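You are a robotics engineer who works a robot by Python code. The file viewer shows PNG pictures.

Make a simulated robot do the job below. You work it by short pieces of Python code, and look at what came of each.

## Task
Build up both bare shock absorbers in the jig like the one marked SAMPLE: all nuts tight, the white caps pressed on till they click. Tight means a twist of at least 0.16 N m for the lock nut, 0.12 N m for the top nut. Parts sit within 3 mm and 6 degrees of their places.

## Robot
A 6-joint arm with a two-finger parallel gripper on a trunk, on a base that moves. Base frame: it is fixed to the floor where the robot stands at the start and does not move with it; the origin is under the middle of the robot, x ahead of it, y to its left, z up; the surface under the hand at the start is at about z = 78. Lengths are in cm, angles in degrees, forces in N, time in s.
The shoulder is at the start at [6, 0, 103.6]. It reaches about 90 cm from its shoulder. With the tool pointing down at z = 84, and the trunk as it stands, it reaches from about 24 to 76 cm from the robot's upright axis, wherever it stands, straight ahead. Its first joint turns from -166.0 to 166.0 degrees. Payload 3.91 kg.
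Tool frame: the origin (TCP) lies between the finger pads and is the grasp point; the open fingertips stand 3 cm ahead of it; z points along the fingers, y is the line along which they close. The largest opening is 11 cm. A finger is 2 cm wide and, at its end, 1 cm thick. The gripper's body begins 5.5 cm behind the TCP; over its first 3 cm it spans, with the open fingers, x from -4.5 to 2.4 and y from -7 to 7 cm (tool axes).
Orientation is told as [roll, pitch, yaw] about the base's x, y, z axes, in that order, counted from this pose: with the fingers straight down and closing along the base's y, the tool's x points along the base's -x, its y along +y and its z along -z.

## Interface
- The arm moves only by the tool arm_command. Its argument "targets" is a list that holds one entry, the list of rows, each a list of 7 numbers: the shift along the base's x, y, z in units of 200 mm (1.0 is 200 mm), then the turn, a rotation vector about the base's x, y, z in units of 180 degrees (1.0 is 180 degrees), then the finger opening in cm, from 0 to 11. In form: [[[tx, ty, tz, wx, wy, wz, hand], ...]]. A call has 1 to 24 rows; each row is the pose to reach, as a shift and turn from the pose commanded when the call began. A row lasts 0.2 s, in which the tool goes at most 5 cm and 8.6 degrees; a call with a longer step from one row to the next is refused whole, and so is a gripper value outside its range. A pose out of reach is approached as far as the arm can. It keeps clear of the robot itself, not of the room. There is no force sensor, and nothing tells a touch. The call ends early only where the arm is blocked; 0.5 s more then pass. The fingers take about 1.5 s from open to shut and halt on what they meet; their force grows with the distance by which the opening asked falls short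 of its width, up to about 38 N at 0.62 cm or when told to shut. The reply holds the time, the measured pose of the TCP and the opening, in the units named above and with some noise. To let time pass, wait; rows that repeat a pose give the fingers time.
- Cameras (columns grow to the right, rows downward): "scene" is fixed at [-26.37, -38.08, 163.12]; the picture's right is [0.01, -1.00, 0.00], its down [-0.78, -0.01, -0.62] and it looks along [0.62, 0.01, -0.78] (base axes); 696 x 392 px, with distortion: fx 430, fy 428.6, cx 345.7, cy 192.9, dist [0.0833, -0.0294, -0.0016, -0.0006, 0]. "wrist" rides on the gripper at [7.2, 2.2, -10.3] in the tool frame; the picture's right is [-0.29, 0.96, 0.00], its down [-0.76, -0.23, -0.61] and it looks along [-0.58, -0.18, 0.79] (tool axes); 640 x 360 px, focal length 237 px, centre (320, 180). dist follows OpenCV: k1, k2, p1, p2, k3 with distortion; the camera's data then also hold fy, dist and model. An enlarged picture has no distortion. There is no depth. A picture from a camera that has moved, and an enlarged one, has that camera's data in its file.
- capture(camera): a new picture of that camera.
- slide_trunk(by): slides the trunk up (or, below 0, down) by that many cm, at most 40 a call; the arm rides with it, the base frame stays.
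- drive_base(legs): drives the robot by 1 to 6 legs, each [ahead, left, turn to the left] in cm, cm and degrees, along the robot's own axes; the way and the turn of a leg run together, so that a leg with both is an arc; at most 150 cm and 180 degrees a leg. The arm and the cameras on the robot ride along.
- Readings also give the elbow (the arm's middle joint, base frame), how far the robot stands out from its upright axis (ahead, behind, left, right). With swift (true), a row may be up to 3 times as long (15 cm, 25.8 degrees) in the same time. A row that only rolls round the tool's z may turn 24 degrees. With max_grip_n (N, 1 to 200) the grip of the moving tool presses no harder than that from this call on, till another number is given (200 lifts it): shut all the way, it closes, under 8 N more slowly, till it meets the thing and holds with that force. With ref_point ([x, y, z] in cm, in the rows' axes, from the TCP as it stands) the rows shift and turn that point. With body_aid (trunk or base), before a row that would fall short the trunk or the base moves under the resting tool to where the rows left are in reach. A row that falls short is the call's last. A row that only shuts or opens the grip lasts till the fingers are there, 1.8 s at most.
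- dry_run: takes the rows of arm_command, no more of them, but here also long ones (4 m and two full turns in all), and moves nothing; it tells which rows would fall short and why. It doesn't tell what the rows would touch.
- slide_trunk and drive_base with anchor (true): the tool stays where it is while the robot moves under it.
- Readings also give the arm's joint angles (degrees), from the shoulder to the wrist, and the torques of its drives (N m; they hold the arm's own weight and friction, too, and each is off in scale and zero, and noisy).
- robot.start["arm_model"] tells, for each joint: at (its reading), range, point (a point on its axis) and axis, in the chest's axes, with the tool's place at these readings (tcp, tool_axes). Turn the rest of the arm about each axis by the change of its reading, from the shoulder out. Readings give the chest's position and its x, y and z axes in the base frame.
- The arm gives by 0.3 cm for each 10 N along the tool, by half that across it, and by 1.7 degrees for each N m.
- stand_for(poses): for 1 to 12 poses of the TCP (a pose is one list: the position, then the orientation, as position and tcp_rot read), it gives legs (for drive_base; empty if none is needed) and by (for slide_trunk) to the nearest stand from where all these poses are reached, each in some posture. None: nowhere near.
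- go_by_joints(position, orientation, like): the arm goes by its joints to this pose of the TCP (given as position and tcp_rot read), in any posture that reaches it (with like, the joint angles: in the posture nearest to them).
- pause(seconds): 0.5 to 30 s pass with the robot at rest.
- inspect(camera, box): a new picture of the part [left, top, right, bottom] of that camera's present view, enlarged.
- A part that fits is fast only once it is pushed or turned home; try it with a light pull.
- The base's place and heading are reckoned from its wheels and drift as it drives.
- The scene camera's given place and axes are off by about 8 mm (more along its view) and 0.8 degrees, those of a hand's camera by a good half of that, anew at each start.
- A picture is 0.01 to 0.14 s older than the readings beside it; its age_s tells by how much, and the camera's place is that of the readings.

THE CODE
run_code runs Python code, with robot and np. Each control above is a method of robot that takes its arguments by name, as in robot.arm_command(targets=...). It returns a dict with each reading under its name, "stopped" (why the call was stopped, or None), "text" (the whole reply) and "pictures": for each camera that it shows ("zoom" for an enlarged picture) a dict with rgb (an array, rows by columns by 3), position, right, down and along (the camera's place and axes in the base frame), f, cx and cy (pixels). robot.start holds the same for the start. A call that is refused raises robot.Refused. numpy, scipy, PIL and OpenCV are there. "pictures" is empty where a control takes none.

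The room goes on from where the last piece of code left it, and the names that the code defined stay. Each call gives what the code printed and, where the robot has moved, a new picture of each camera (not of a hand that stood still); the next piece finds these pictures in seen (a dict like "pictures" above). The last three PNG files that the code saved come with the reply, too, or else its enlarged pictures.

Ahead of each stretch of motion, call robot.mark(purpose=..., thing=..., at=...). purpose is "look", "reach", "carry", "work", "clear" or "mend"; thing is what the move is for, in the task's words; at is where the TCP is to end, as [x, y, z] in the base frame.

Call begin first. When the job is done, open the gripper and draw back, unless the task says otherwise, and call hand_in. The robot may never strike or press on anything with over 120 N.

Request:
begin()

```text
The code runs in /workdir/runs/start0.
t: 0.0
position: [45.3, -11.07, 111.01]
tcp_rot: [0.0, 0.0, 0.0]
opening: 10.99
joint angles: [15.8, 17.0, 0.0, 81.0, 0.0, 82.0, -15.8]
joint torques: [-0.46, -11.39, 0.33, -6.6, -0.02, 0.06, -0.02]
elbow: [13.48, -1.9, 139.43]
trunk travel left (down, up): [-47.6, 11.4]
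robot x, y, heading: [-0.32, 0.02, -0.2]
stands out: [49.9, 29.6, 29.6, 29.6]
chest position: [-0.01, -0.0, 103.5]
chest axes: [[1.0, 0.0, -0.0005], [0.0, 1.0, -0.0002], [0.0005, 0.0002, 1.0]]
at 0 s; pictures: scene, wrist
```

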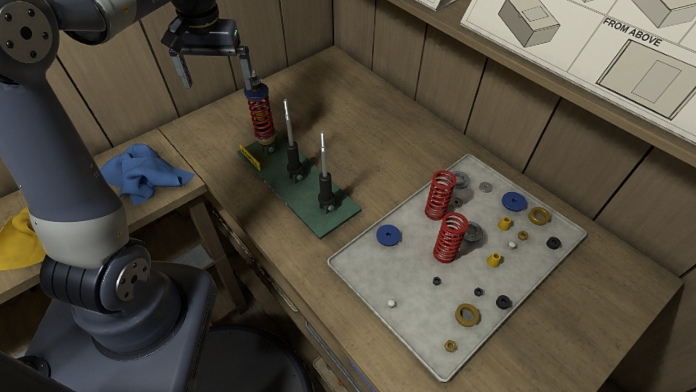

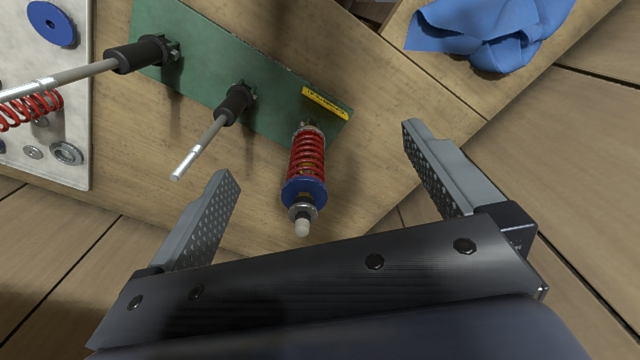

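```python
import numpy as np, cv2
from PIL import Image
print(robot.start.keys())
for k,v in robot.start.items():
    if k not in('pictures',): print(k, v)
for c,p in robot.start['pictures'].items():
    print(c,{k:v for k,v in p.items() if k!='rgb'})
r=robot.inspect(camera='scene',box=[225,70,345,190])
r=robot.inspect(camera='scene',box=[410,160,570,270])
r=robot.inspect(camera='scene',box=[370,250,530,360])
```

```text
dict_keys(['stopped', 'text', 't', 'position', 'tcp_rot', 'opening', 'joint angles', 'joint torques', 'elbow', 'trunk travel left (down, up)', 'robot x, y, heading', 'stands out', 'chest position', 'chest axes', 'pictures', 'arm_model'])
stopped None
text t: 0.0
position: [45.3, -11.07, 111.01]
tcp_rot: [0.0, 0.0, 0.0]
opening: 10.99
joint angles: [15.8, 17.0, 0.0, 81.0, 0.0, 82.0, -15.8]
joint torques: [-0.46, -11.39, 0.33, -6.6, -0.02, 0.06, -0.02]
elbow: [13.48, -1.9, 139.43]
trunk travel left (down, up): [-47.6, 11.4]
robot x, y, heading: [-0.32, 0.02, -0.2]
stands out: [49.9, 29.6, 29.6, 29.6]
chest position: [-0.01, -0.0, 103.5]
chest axes: [[1.0, 0.0, -0.0005], [0.0, 1.0, -0.0002], [0.0005, 0.0002, 1.0]]
t 0.0
position [45.3, -11.07, 111.01]
tcp_rot [0.0, 0.0, 0.0]
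opening 10.99
joint angles [15.8, 17.0, 0.0, 81.0, 0.0, 82.0, -15.8]
joint torques [-0.46, -11.39, 0.33, -6.6, -0.02, 0.06, -0.02]
elbow [13.48, -1.9, 139.43]
trunk travel left (down, up) [-47.6, 11.4]
robot x, y, heading [-0.32, 0.02, -0.2]
stands out [49.9, 29.6, 29.6, 29.6]
chest position [-0.01, -0.0, 103.5]
chest axes [[1.0, 0.0, -0.0005], [0.0, 1.0, -0.0002], [0.0005, 0.0002, 1.0]]
arm_model {'at': [15.81, 17.03, 0.0, 80.99, -0.01, 81.99, -15.81], 'range': [[-164.0, 164.0], [-84.0, 118.0], [0.0, 0.0], [2.0, 152.0], [-164.0, 164.0], [-115.0, 115.0], [-172.0, 172.0]], 'point': [[5.96, -0.02, -16.54], [5.95, -0.02, 0.02], [9.02, -0.9, 10.46], [13.43, -2.15, 35.71], [23.27, -4.94, 31.24], [45.04, -11.1, 28.06], [45.05, -11.1, 21.06]], 'axis': [[0.0005, 0.0002, -1.0], [0.2725, 0.9622, 0.0003], [0.0, 0.0, 0.0], [0.2725, 0.9622, 0.0003], [0.9528, -0.2698, -0.139], [0.2725, 0.9622, 0.0002], [0.0005, 0.0001, -1.0]], 'slides': [False, False, False, False, False, False, False], 'tcp': [45.05, -11.1, 7.56], 'tool_axes': [[-1.0, 0.0, -0.0005], [0.0, 1.0, 0.0001], [0.0005, 0.0001, -1.0]]}
scene {'position': array([-26.37, -38.08, 163.12]), 'right': array([ 0.0103, -0.9999,  0.    ]), 'down': array([-0.7824, -0.0081, -0.6228]), 'along': array([ 0.6227,  0.0064, -0.7824]), 'f': 430.0, 'cx': 345.7, 'cy': 192.9, 'fy': 428.6, 'dist': array([ 0.0833, -0.0294, -0.0016, -0.0006,  0.    ]), 'model': 'radial', 'age_s': 0.083}
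wrist {'position': array([ 37.92,  -8.94, 121.36]), 'right': array([ 0.2904,  0.9569, -0.    ]), 'down': array([ 0.7602, -0.2307,  0.6073]), 'along': array([ 0.5812, -0.1765, -0.7944]), 'f': 237.1, 'cx': 320.0, 'cy': 180.0, 'age_s': 0.024}
at 0 s; pictures: 002_zoom.png, 003_zoom.png, 004_zoom.png
```

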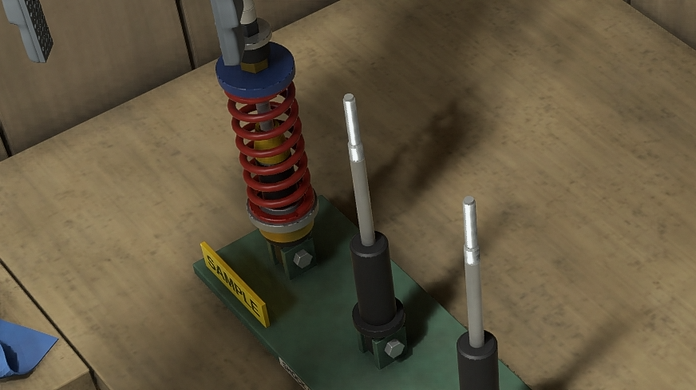

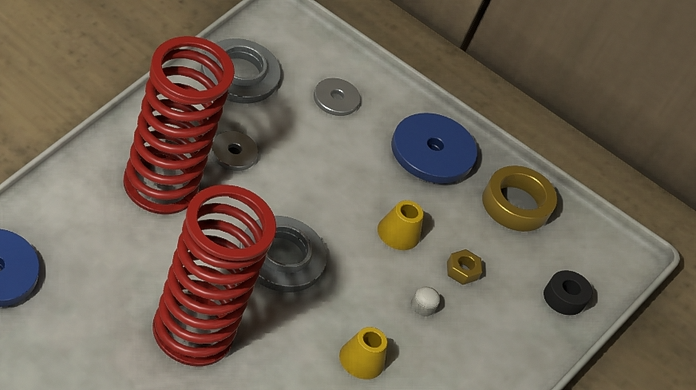

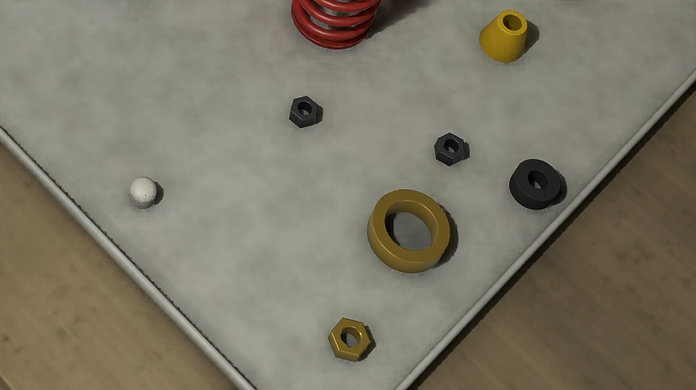

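```python
r1=robot.inspect(camera='scene',box=[230,70,290,160])
r2=robot.inspect(camera='wrist',box=[250,100,370,250])
r3=robot.inspect(camera='wrist',box=[270,170,340,245])
for r in (r1,r2,r3):
    p=r['pictures']['zoom']; print(p['rgb'].shape,{k:v for k,v in p.items() if k!='rgb'})
```

```text
(390, 696, 3) {'position': array([-26.37, -38.08, 163.12]), 'right': array([ 0.0103, -0.9999,  0.    ]), 'down': array([-0.7824, -0.0081, -0.6228]), 'along': array([ 0.6227,  0.0064, -0.7824]), 'f': 1872.3, 'cx': 718.2, 'cy': 531.8, 'age_s': 0.083}
(360, 640, 3) {'position': array([ 37.92,  -8.94, 121.36]), 'right': array([ 0.2904,  0.9569, -0.    ]), 'down': array([ 0.7602, -0.2307,  0.6073]), 'along': array([ 0.5812, -0.1765, -0.7944]), 'f': 569.1, 'cx': 344.0, 'cy': 192.0, 'age_s': 0.024}
(360, 640, 3) {'position': array([ 37.92,  -8.94, 121.36]), 'right': array([ 0.2904,  0.9569, -0.    ]), 'down': array([ 0.7602, -0.2307,  0.6073]), 'along': array([ 0.5812, -0.1765, -0.7944]), 'f': 1138.3, 'cx': 392.0, 'cy': 48.0, 'age_s': 0.024}
at 0 s; pictures: 005_zoom.png, 006_zoom.png, 007_zoom.png
```

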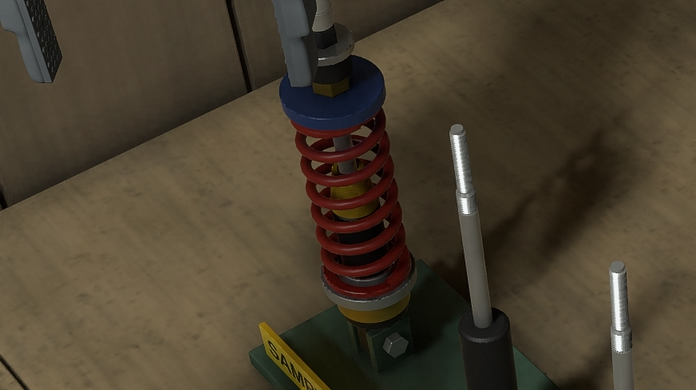

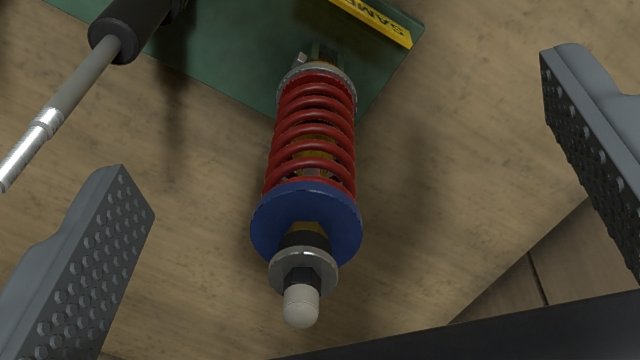

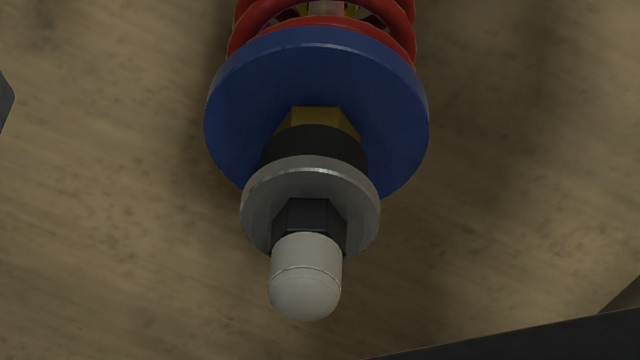

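```python
def zoom(cam,box):
    return robot.inspect(camera=cam,box=box)['pictures']['zoom']
def save(img,name,s=1):
    im=Image.fromarray(img)
    if s!=1: im=im.resize((int(im.width*s),int(im.height*s)),Image.BICUBIC)
    im.save(name)
Z={}
Z['s1']=zoom('scene',[205,70,321,135]); Z['s2']=zoom('scene',[215,115,331,180]); Z['s3']=zoom('scene',[260,155,376,220])
for k in ('s1','s2','s3'): save(Z[k]['rgb'],k+'.png',2)
```

```text
at 0 s; pictures: s1.png, s2.png, s3.png
```

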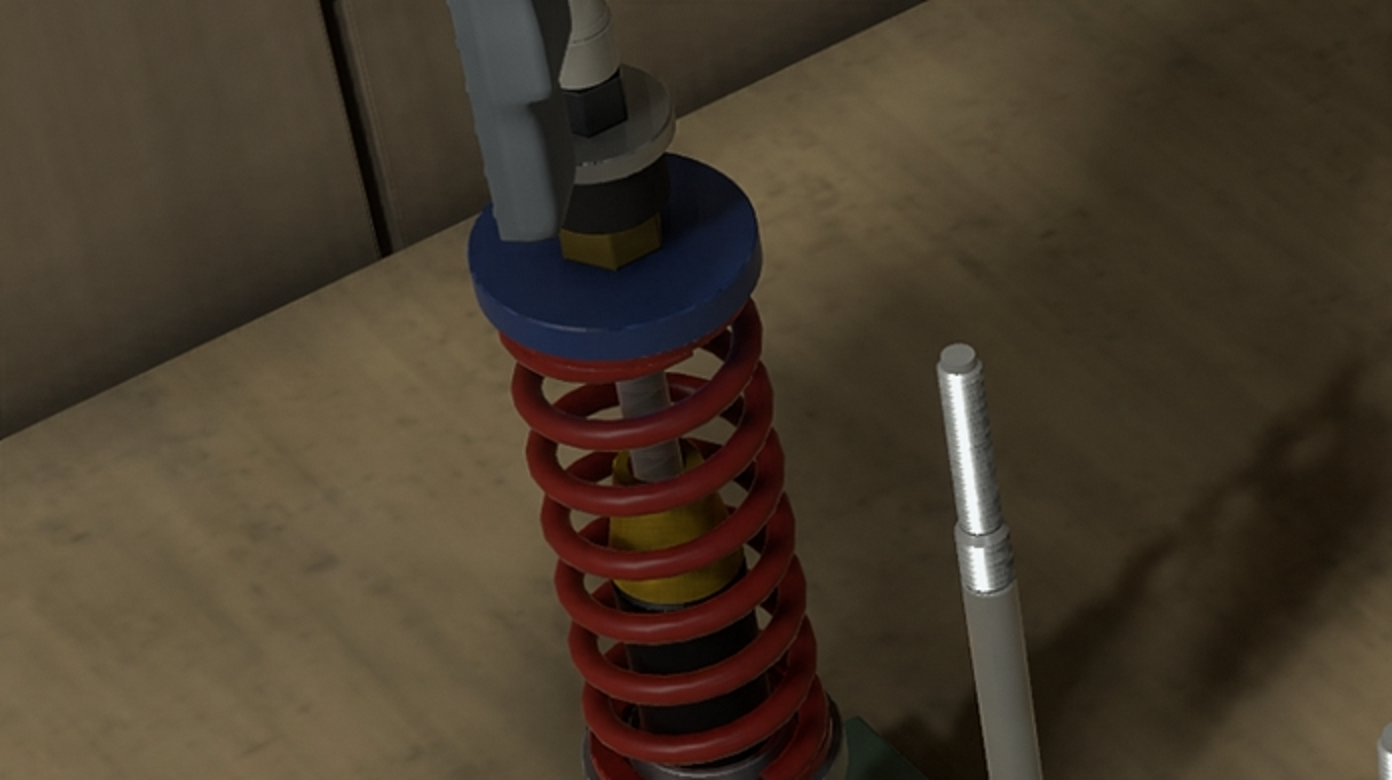

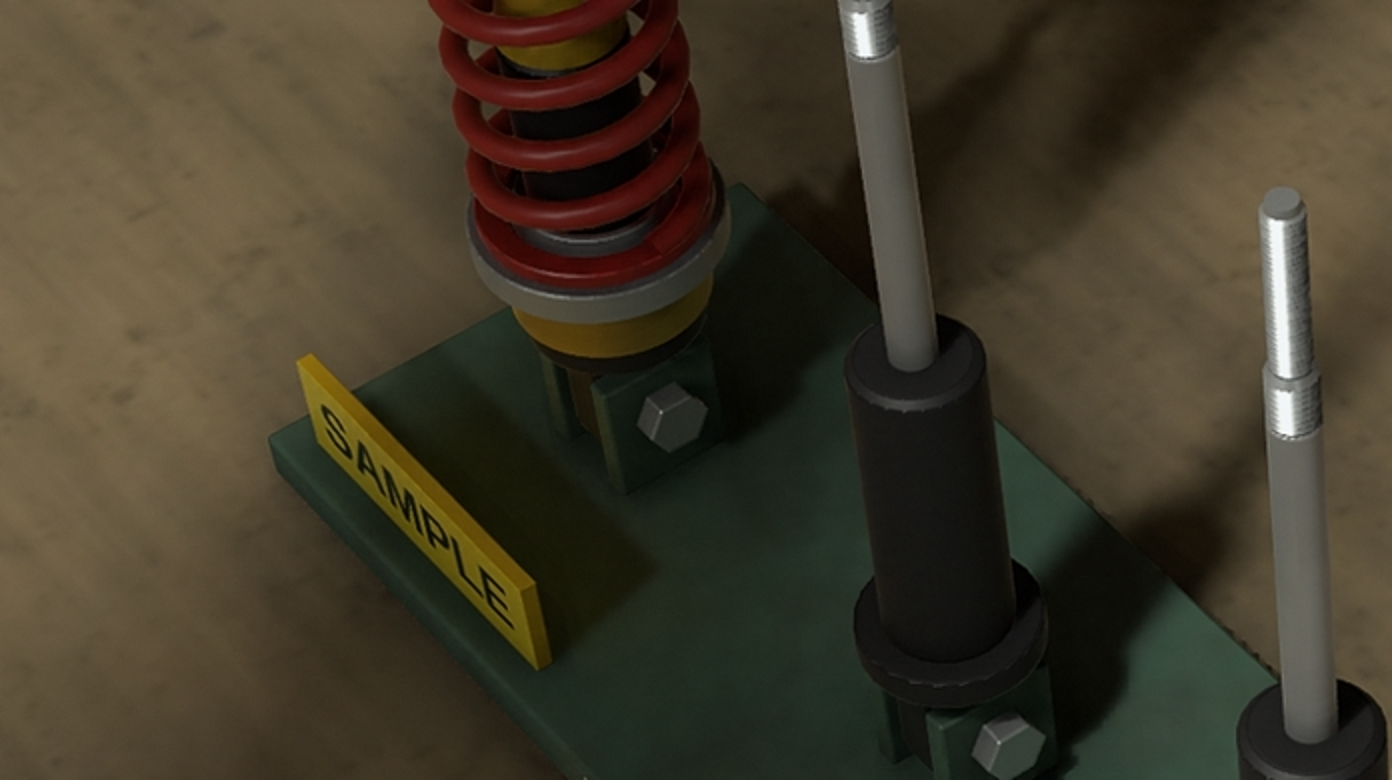

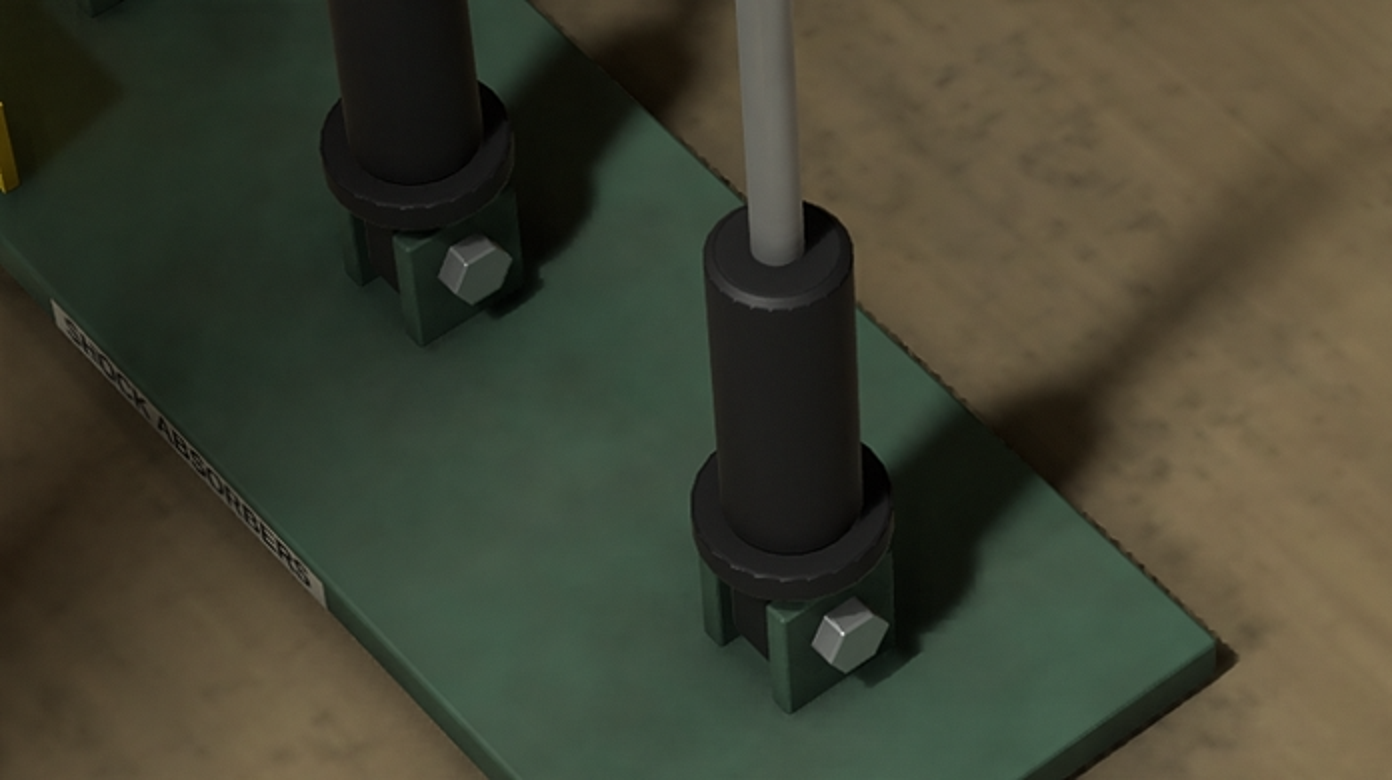

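```python
Z['t1']=zoom('scene',[410,160,526,225]); Z['t2']=zoom('scene',[460,185,576,250]); Z['t3']=zoom('scene',[420,210,536,275])
Z['t4']=zoom('scene',[415,270,531,335]);Z['t5']=zoom('scene',[360,290,476,355]);Z['t6']=zoom('scene',[355,205,471,270])
for k in ('t1','t2','t3'): save(Z[k]['rgb'],k+'.png',2)
```

```text
at 0 s; pictures: t1.png, t2.png, t3.png
```

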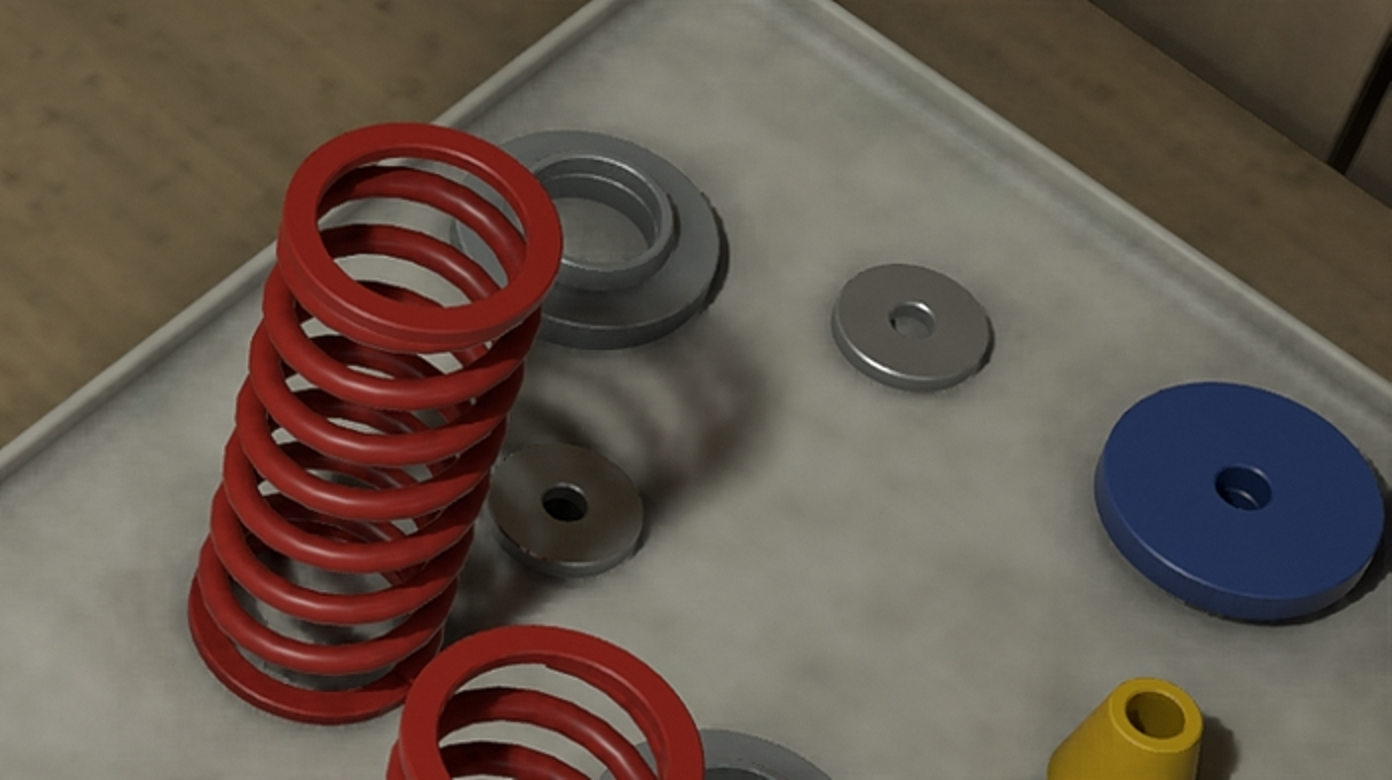

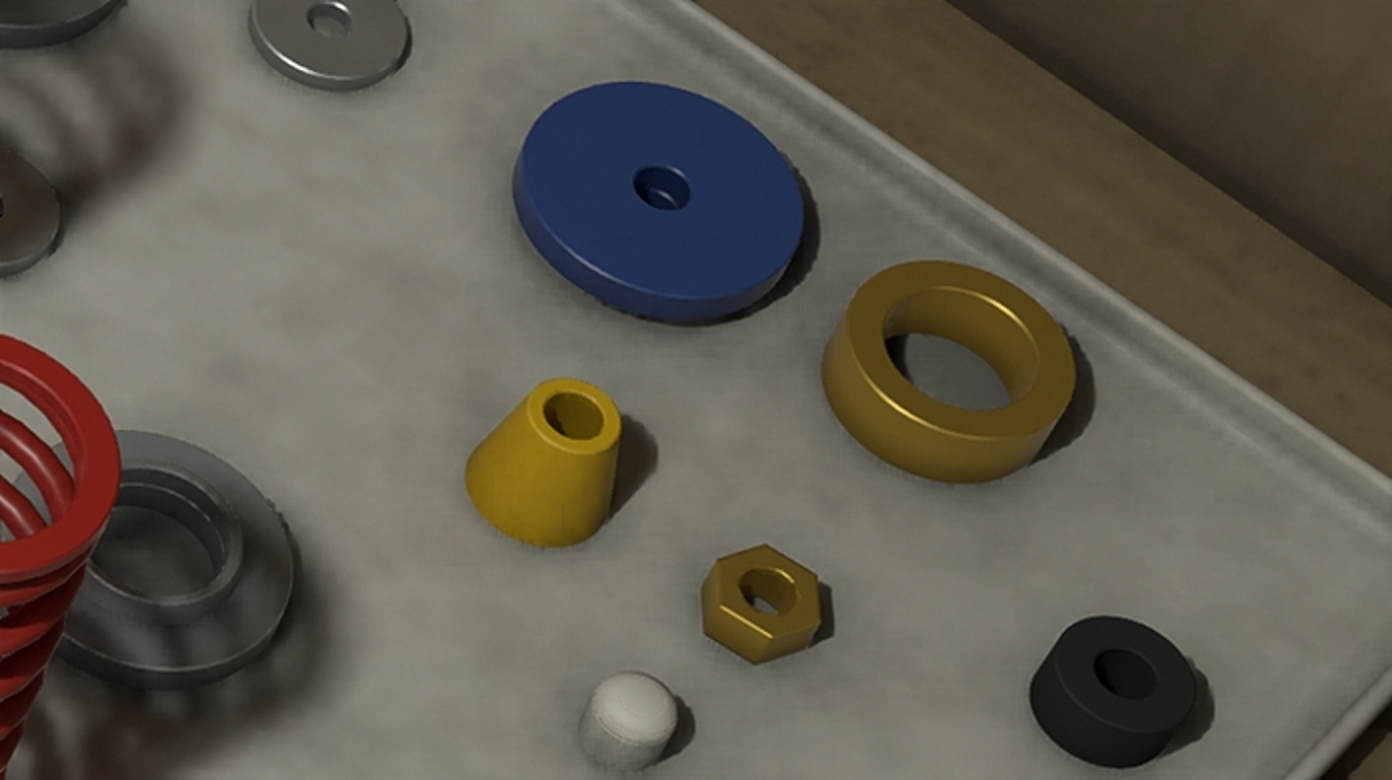

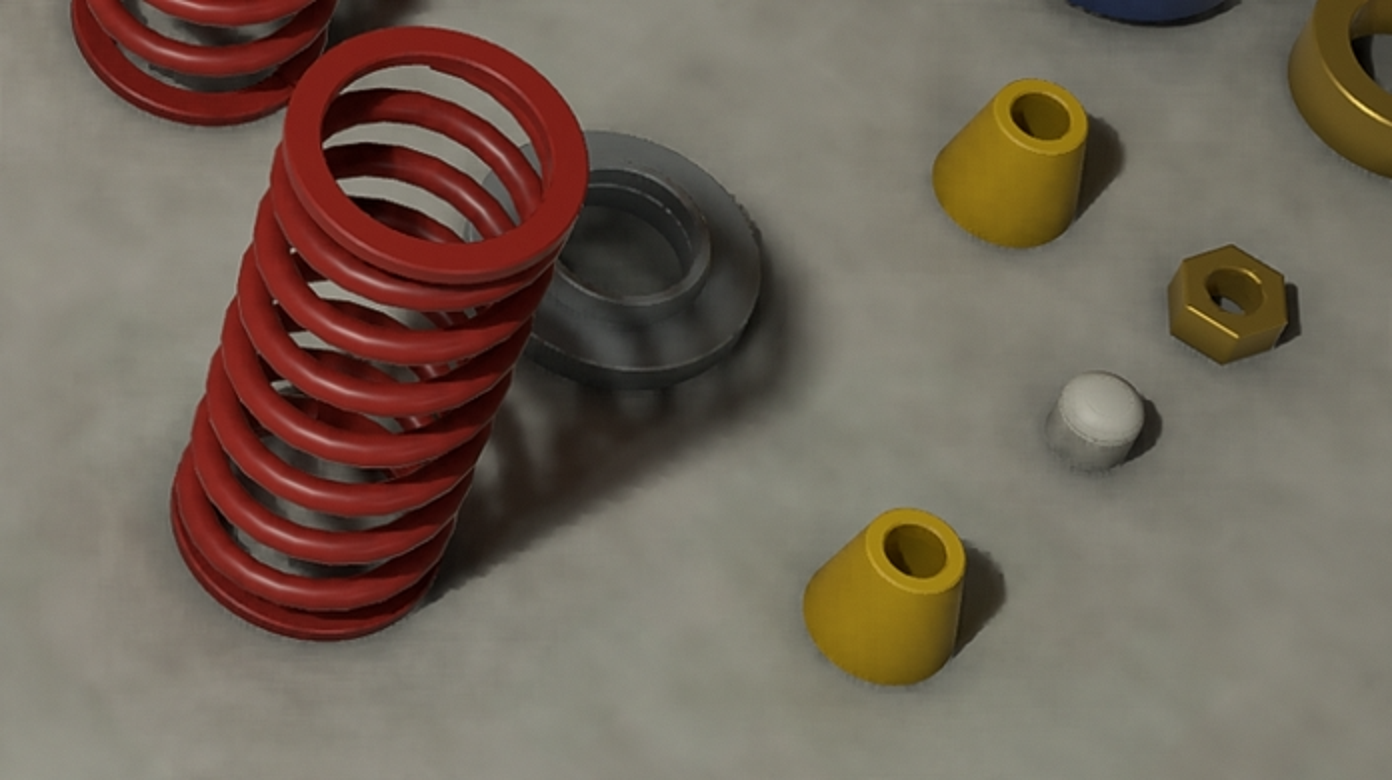

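```python
for k in ('t4','t5','t6'): save(Z[k]['rgb'],k+'.png',2)
```

```text
at 0 s; pictures: t4.png, t5.png, t6.png
```

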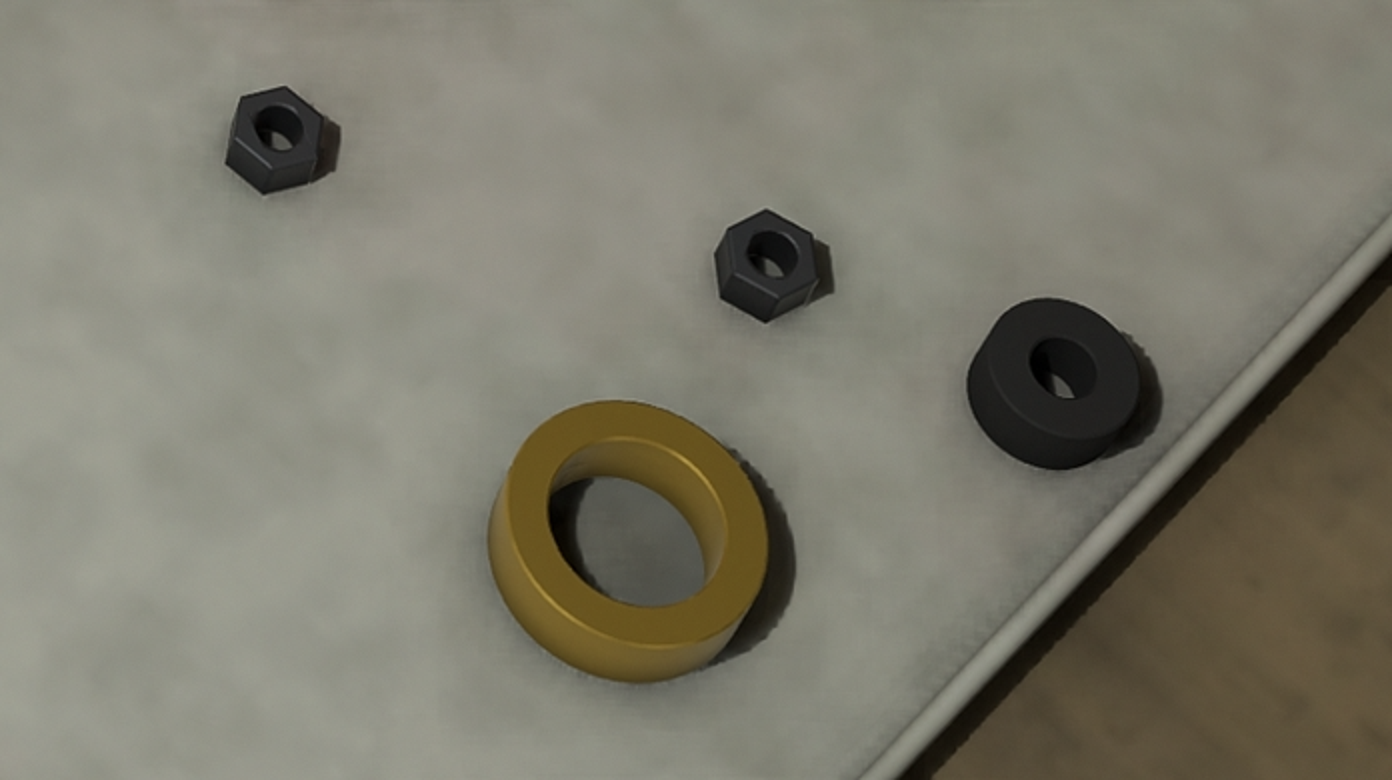

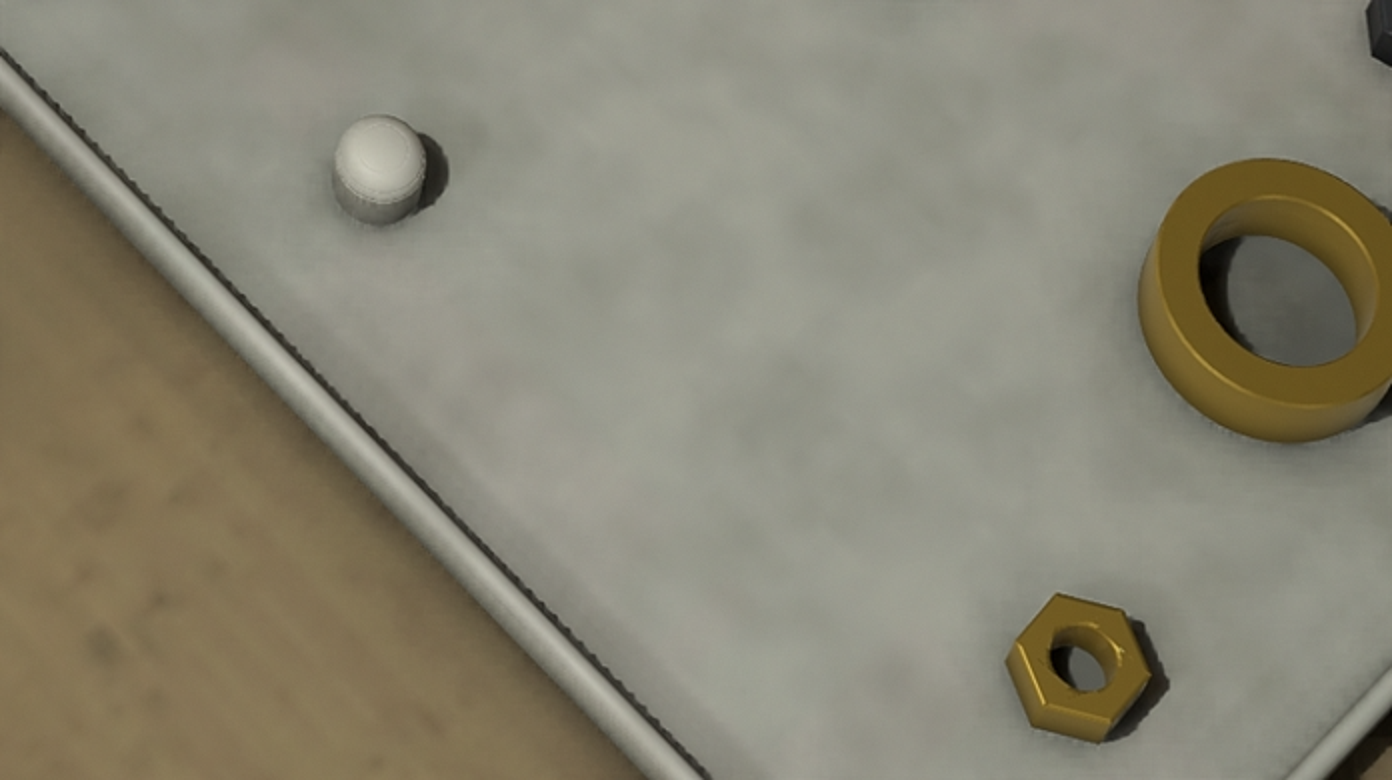

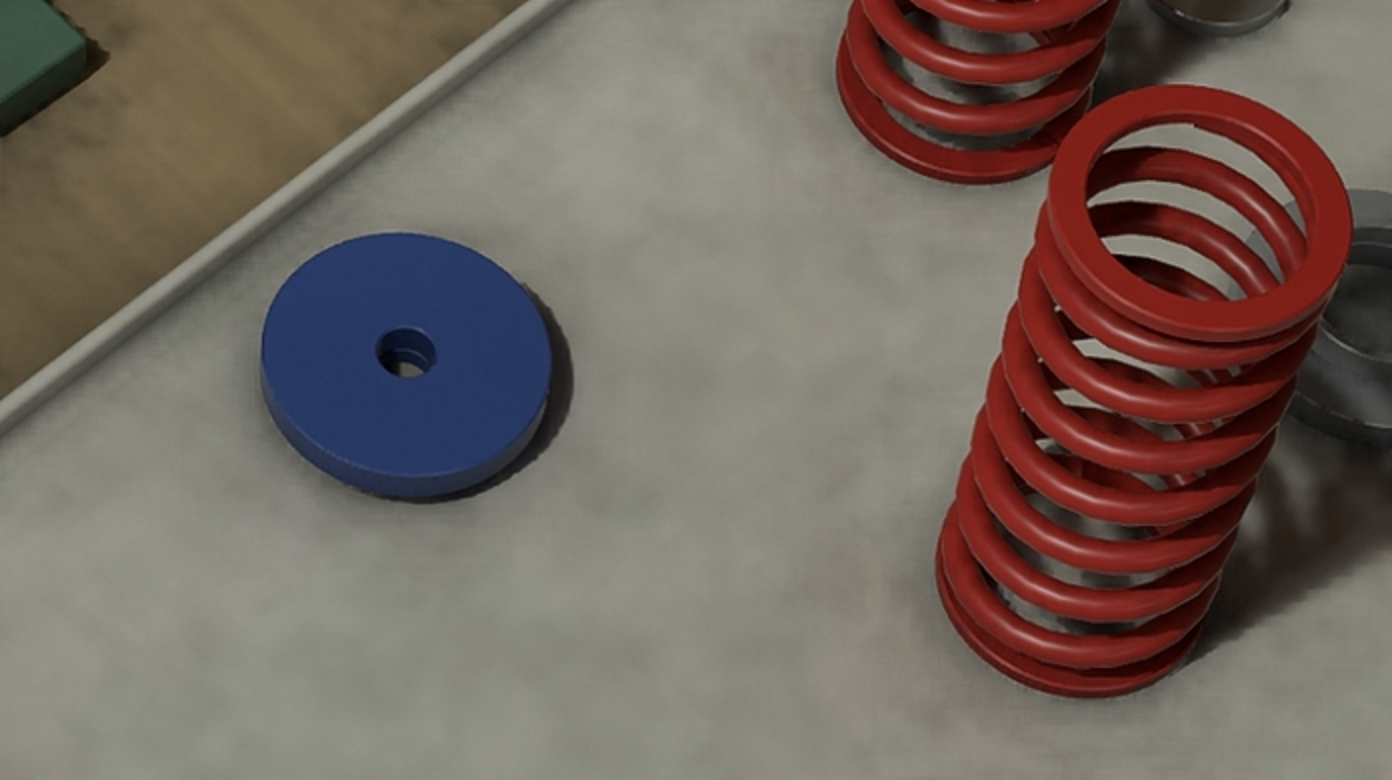

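```python
Z['w1']=zoom('wrist',[150,70,310,190]); Z['w2']=zoom('wrist',[0,20,190,127]); Z['w3']=zoom('wrist',[0,100,160,190]); Z['w4']=zoom('wrist',[0,0,107,60])
for k in ('w1','w2','w3'): save(Z[k]['rgb'],k+'.png',2)
```

```text
at 0 s; pictures: w1.png, w2.png, w3.png
```

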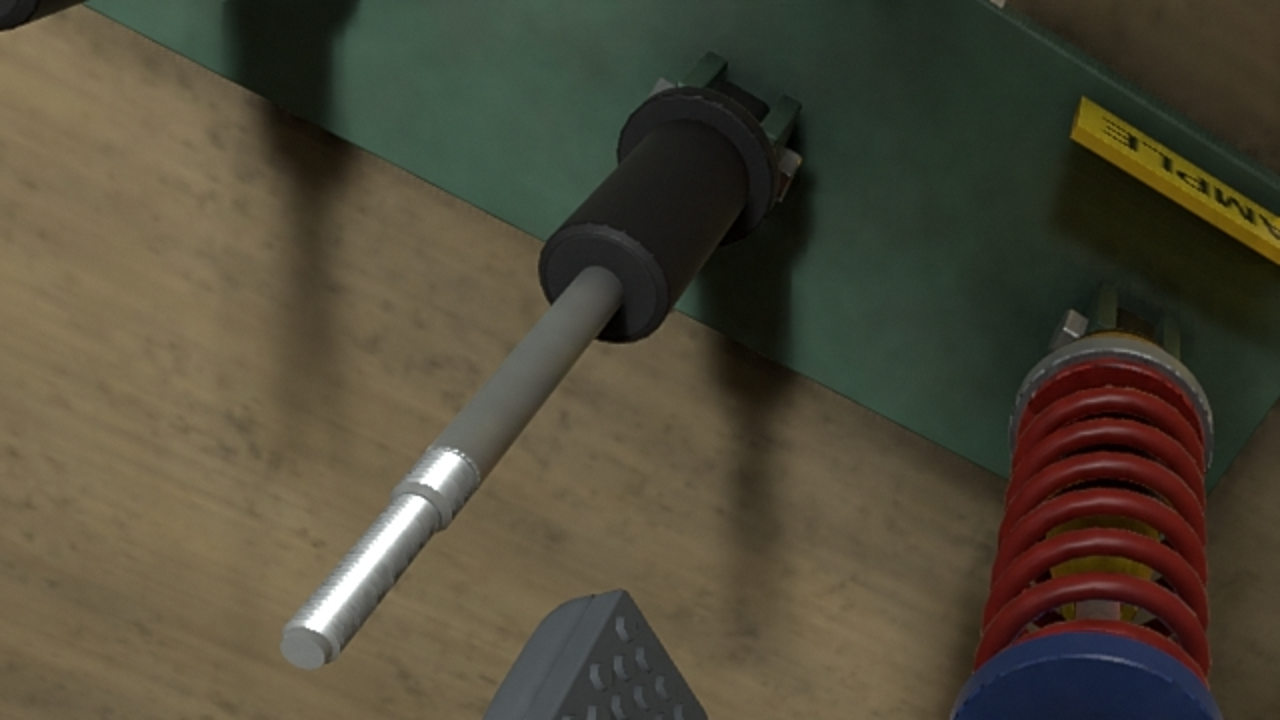

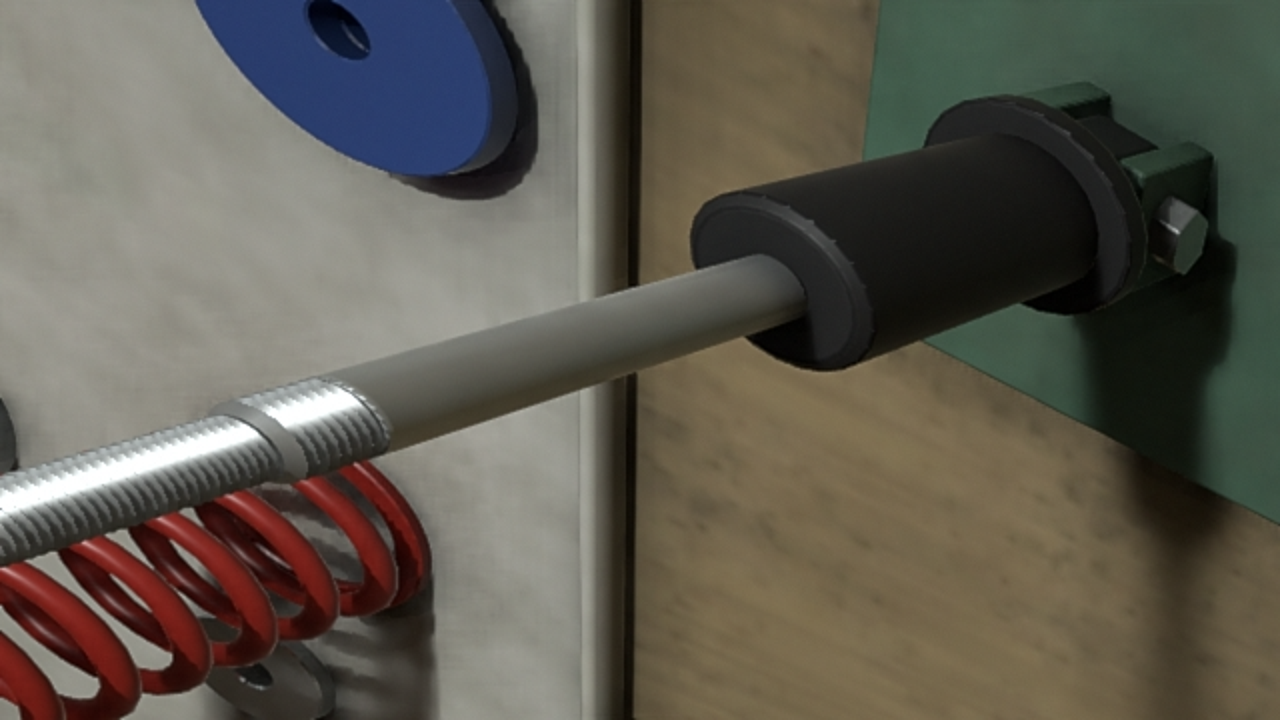

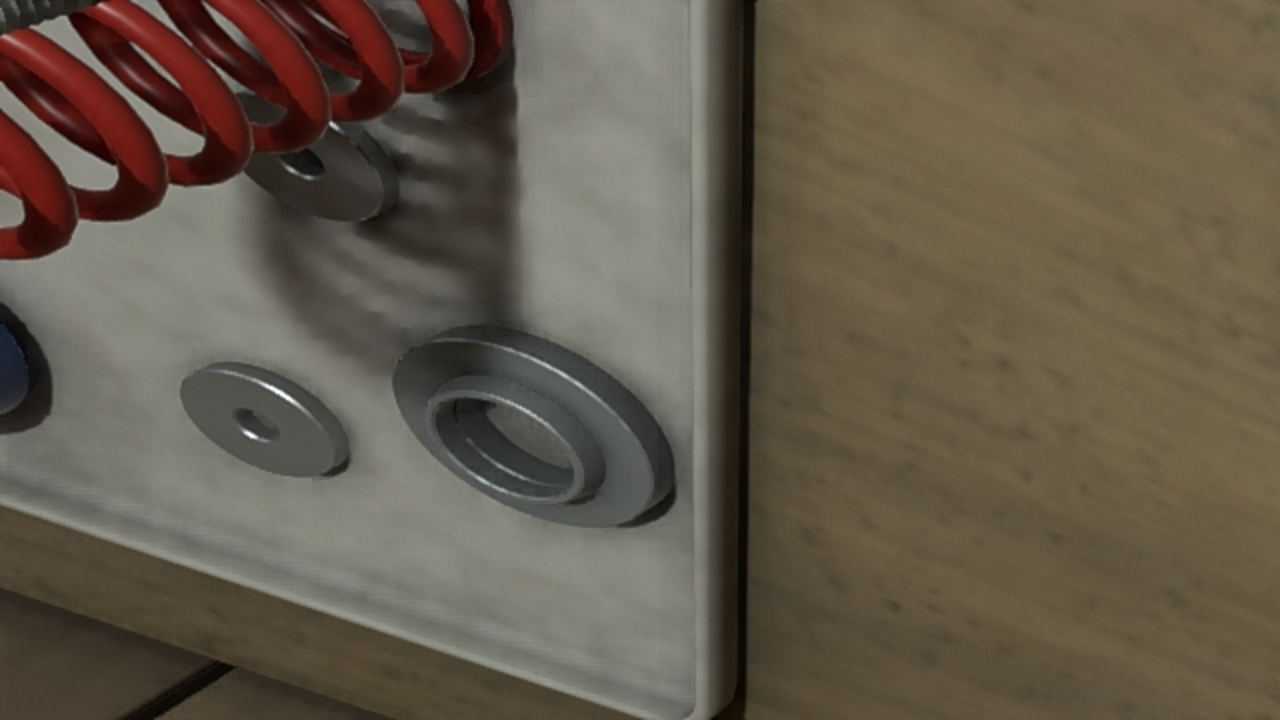

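```python
def ray(p,u,v):
    d=p['along']+p['right']*(u-p['cx'])/p['f']+p['down']*(v-p['cy'])/p.get('fy',p['f'])
    return np.array(p['position'],float),d/np.linalg.norm(d)
def proj(p,X):
    X=np.asarray(X,float)-p['position']; z=X@p['along']
    return np.stack([p['cx']+p['f']*(X@p['right'])/z,p['cy']+p.get('fy',p['f'])*(X@p['down'])/z],-1)
def tri(rs):
    A=np.zeros((3,3));b=np.zeros(3)
    for o,d in rs:
        M=np.eye(3)-np.outer(d,d);A+=M;b+=M@o
    X=np.linalg.solve(A,b)
    return X,[round(float(np.linalg.norm(np.cross(X-o,d))),3) for o,d in rs]
def onz(r,z):
    o,d=r; return o+d*(z-o[2])/d[2]
def R2(k,u,v): return ray(Z[k],u/2,v/2)
np.set_printoptions(precision=3,suppress=True,linewidth=160)
M={'tipA':[('s1',958,356),('w1',304,649)],
'bodyA':[('s2',915,356),('w1',602,285)],
'bodyB':[('s3',778,250),('w2',780,283)],
'washer1':[('t1',912,320),('w3',256,425)],
'washer2':[('t1',565,502),('w3',300,160)],
'seat1':[('t1',591,212),('w3',505,446)],
'blue1':[('t6',406,352),('w2',337,28)],
'sign':[('s2',527,590),('w1',1078,132)],
}
for k,v in M.items(): print(k,tri([R2(*a) for a in v]))
for k,a in {'tipB':('s2',1282,203),'shA':('s1',982,533),'thA':('s1',991,583)}.items():
    print(k,[onz(R2(*a),z) for z in (94,96,98,100)])
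```

```text
tipA (array([ 45.954, -24.788, 104.297]), [0.449, 0.449])
bodyA (array([ 46.08 , -24.81 ,  90.705]), [0.377, 0.377])
bodyB (array([ 36.363, -33.112,  90.878]), [0.432, 0.432])
washer1 (array([ 44.454, -73.361,  78.28 ]), [0.768, 0.768])
washer2 (array([ 39.396, -65.21 ,  78.26 ]), [0.718, 0.718])
seat1 (array([ 46.668, -66.646,  79.114]), [0.729, 0.729])
blue1 (array([ 28.813, -47.811,  79.073]), [0.56, 0.56])
sign (array([ 48.922, -15.113,  80.412]), [0.277, 0.277])
tipB [array([ 46.608, -31.956,  94.   ]), array([ 44.496, -32.133,  96.   ]), array([ 42.385, -32.31 ,  98.   ]), array([ 40.273, -32.487, 100.   ])]
shA [array([ 52.397, -23.351,  94.   ]), array([ 50.118, -23.777,  96.   ]), array([ 47.839, -24.203,  98.   ]), array([ 45.559, -24.63 , 100.   ])]
thA [array([ 50.92 , -23.669,  94.   ]), array([ 48.683, -24.086,  96.   ]), array([ 46.447, -24.503,  98.   ]), array([ 44.21, -24.92, 100.  ])]
at 0 s; pictures: none, as the robot has not moved
```

```python
S0=robot.start['pictures']['scene']
def rayS(u,v,p=S0):
    K=np.array([[p['f'],0,p['cx']],[0,p['fy'],p['cy']],[0,0,1]])
    x,y=cv2.undistortPoints(np.array([[[u,v]]],float),K,p['dist'])[0,0]
    d=p['along']+x*p['right']+y*p['down']; return np.array(p['position']),d/np.linalg.norm(d)
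T0=78.0
pp={'spring1':('t1',420,225,11),'spring2':('t3',435,148,11),'seat1':('t1',591,212,1.2),'seat2':('t3',620,235,1.2),
'washer1':('t1',912,320,.4),'washer2':('t1',565,502,.4),'blue1':('t6',406,352,1.1),'blue2':('t2',662,187,1.1),
'ring1':('t4',638,522,1.4),'ring2':('t2',961,347,1.4),'bump1':('t3',916,550,2.4),'bump2':('t3',1041,116,2.4),
'lock1':('t5',1085,656,.8),'lock2':('t2',768,590,.8),'nut1':('t4',279,127,.8),'nut2':('t4',772,254,.8),
'bush1':('t4',1064,368,1.2),'bush2':('t2',1126,673,1.2),'cap1':('t5',380,158,1.4),'cap2':('t3',1101,408,1.4)}
P0={k:onz(R2(*v[:3]),T0+v[3]) for k,v in pp.items()}
for k,v in P0.items(): print(k,v, round(np.hypot(*v[:2]),1))
for n,(u,v) in {'edge1':(160,130),'edge2':(208,188),'edge3':(380,390),'back1':(334,45),'back2':(683,280),'side':(600,390),'tray1':(328,262),'tray2':(467,154),'tray3':(588,233),'tray4':(445,382),'jig1':(237,150),'jig2':(320,237),'jig3':(361,209)}.items(): print(n,onz(rayS(u,v),78))
save(robot.start['pictures']['scene']['rgb'],'sc.png',2)
Z['g1']=zoom('scene',[140,0,290,100]); save(Z['g1']['rgb'],'g1.png',2)
```

```text
spring1 [ 36.936 -59.612  89.   ] 70.1
spring2 [ 25.    -60.335  89.   ] 65.3
seat1 [ 45.71  -66.173  79.2  ] 80.4
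seat2 [ 29.771 -66.578  79.2  ] 72.9
washer1 [ 43.44 -72.81  78.4 ] 84.8
washer2 [ 38.488 -64.7    78.4  ] 75.3
blue1 [ 28.283 -47.421  79.1  ] 55.2
blue2 [ 38.483 -78.501  79.1  ] 87.4
ring1 [  9.311 -62.313  79.4  ] 63.0
ring2 [ 34.285 -83.386  79.4  ] 90.2
bump1 [ 22.086 -70.431  80.4  ] 73.8
bump2 [ 31.842 -74.872  80.4  ] 81.4
lock1 [  3.156 -58.124  78.8  ] 58.2
lock2 [ 28.873 -78.423  78.8  ] 83.6
nut1 [ 16.955 -57.246  78.8  ] 59.7
nut2 [ 14.565 -65.677  78.8  ] 67.3
bush1 [ 12.275 -70.23   79.2  ] 71.3
bush2 [ 26.798 -84.595  79.2  ] 88.7
cap1 [ 11.366 -47.088  79.4  ] 48.4
cap2 [ 25.797 -74.965  79.4  ] 79.3
edge1 [63.462 15.036 78.   ]
edge2 [42.585 -2.523 78.   ]
edge3 [ -4.892 -44.155  78.   ]
back1 [106.496 -32.7    78.   ]
back2 [  18.465 -108.718   78.   ]
side [ -3.898 -83.822  78.   ]
tray1 [ 21.494 -33.628  78.   ]
tray2 [ 55.193 -70.077  78.   ]
tray3 [ 30.03  -93.399  78.   ]
tray4 [ -3.314 -56.22   78.   ]
jig1 [56.067 -7.568 78.   ]
jig2 [ 28.098 -31.517  78.   ]
jig3 [ 36.343 -41.194  78.   ]
at 0 s; pictures: sc.png, g1.png
```

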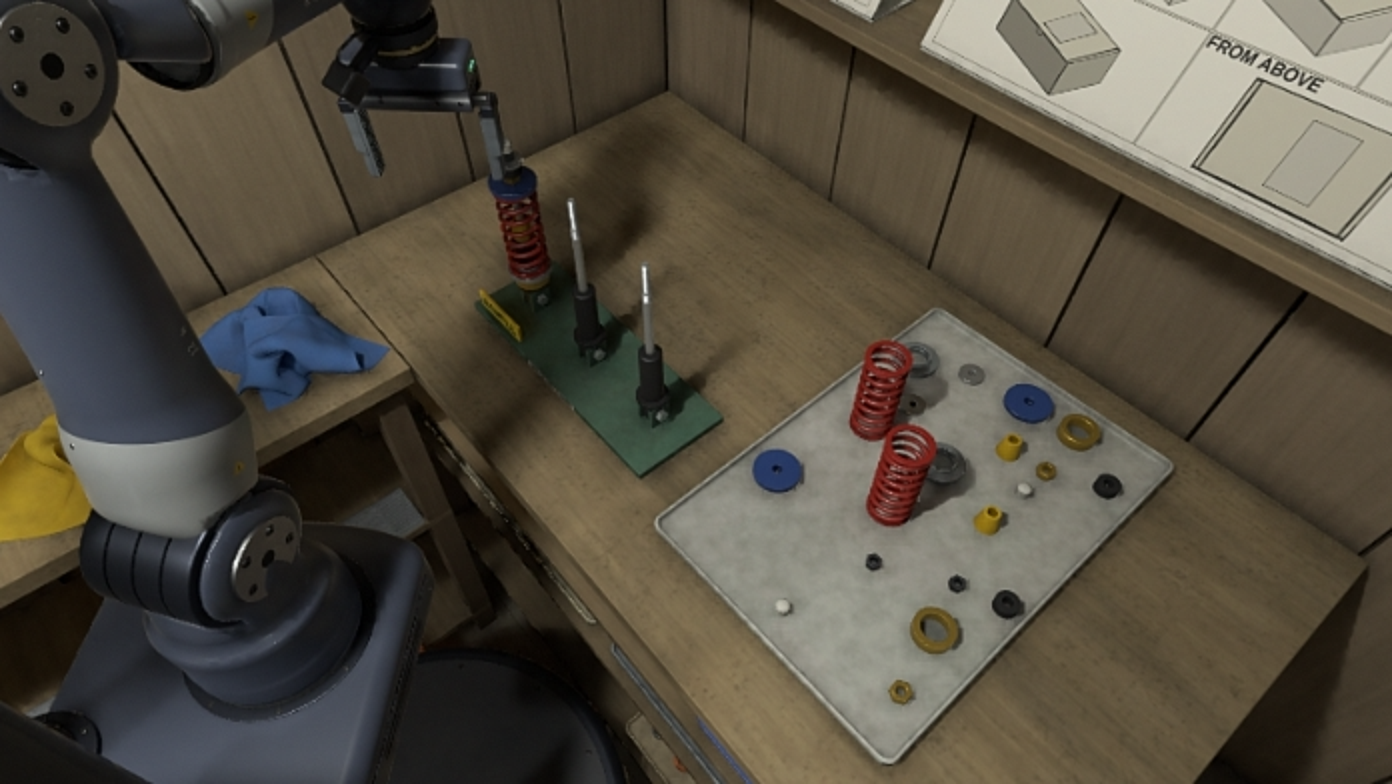

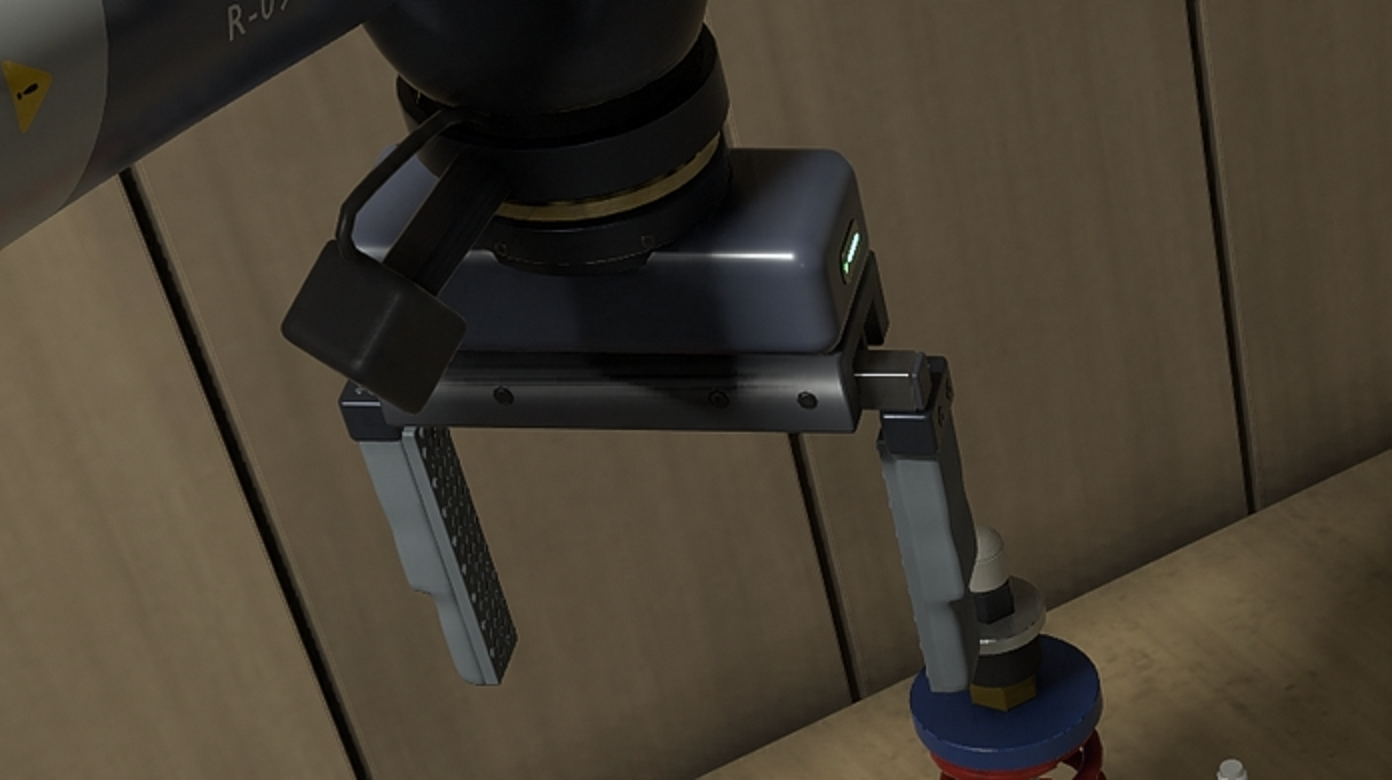

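```python
Z['b1']=zoom('scene',[150,200,480,392]); 
im=(np.clip((Z['b1']['rgb']/255.)**0.55*1.2,0,1)*255).astype(np.uint8); save(im,'b1.png',2)
Z['b2']=zoom('wrist',[250,0,500,140]); im=(np.clip((Z['b2']['rgb']/255.)**0.6*1.1,0,1)*255).astype(np.uint8); save(im,'b2.png',2)
Z['b3']=zoom('scene',[380,0,696,200]); save(Z['b3']['rgb'],'b3.png',2)
av=np.array([-.752,-.659,0]); nv=np.array([.659,-.752,0])
for uv in [(696,168),(550,88),(400,5)]:
    for z in (100,105,110,115,120,125): 
        X=onz(rayS(*uv),z); print(uv,z,round(X@av,1),round(X@nv,1))
```

```text
(696, 168) 100 45.4 98.0
(696, 168) 105 45.4 91.1
(696, 168) 110 45.3 84.3
(696, 168) 115 45.3 77.4
(696, 168) 120 45.2 70.5
(696, 168) 125 45.2 63.7
(550, 88) 100 13.9 99.0
(550, 88) 105 16.3 92.1
(550, 88) 110 18.8 85.1
(550, 88) 115 21.3 78.2
(550, 88) 120 23.7 71.2
(550, 88) 125 26.2 64.3
(400, 5) 100 -34.6 99.6
(400, 5) 105 -28.3 92.6
(400, 5) 110 -22.0 85.6
(400, 5) 115 -15.7 78.6
(400, 5) 120 -9.4 71.6
(400, 5) 125 -3.1 64.6
at 0 s; pictures: b1.png, b2.png, b3.png
```

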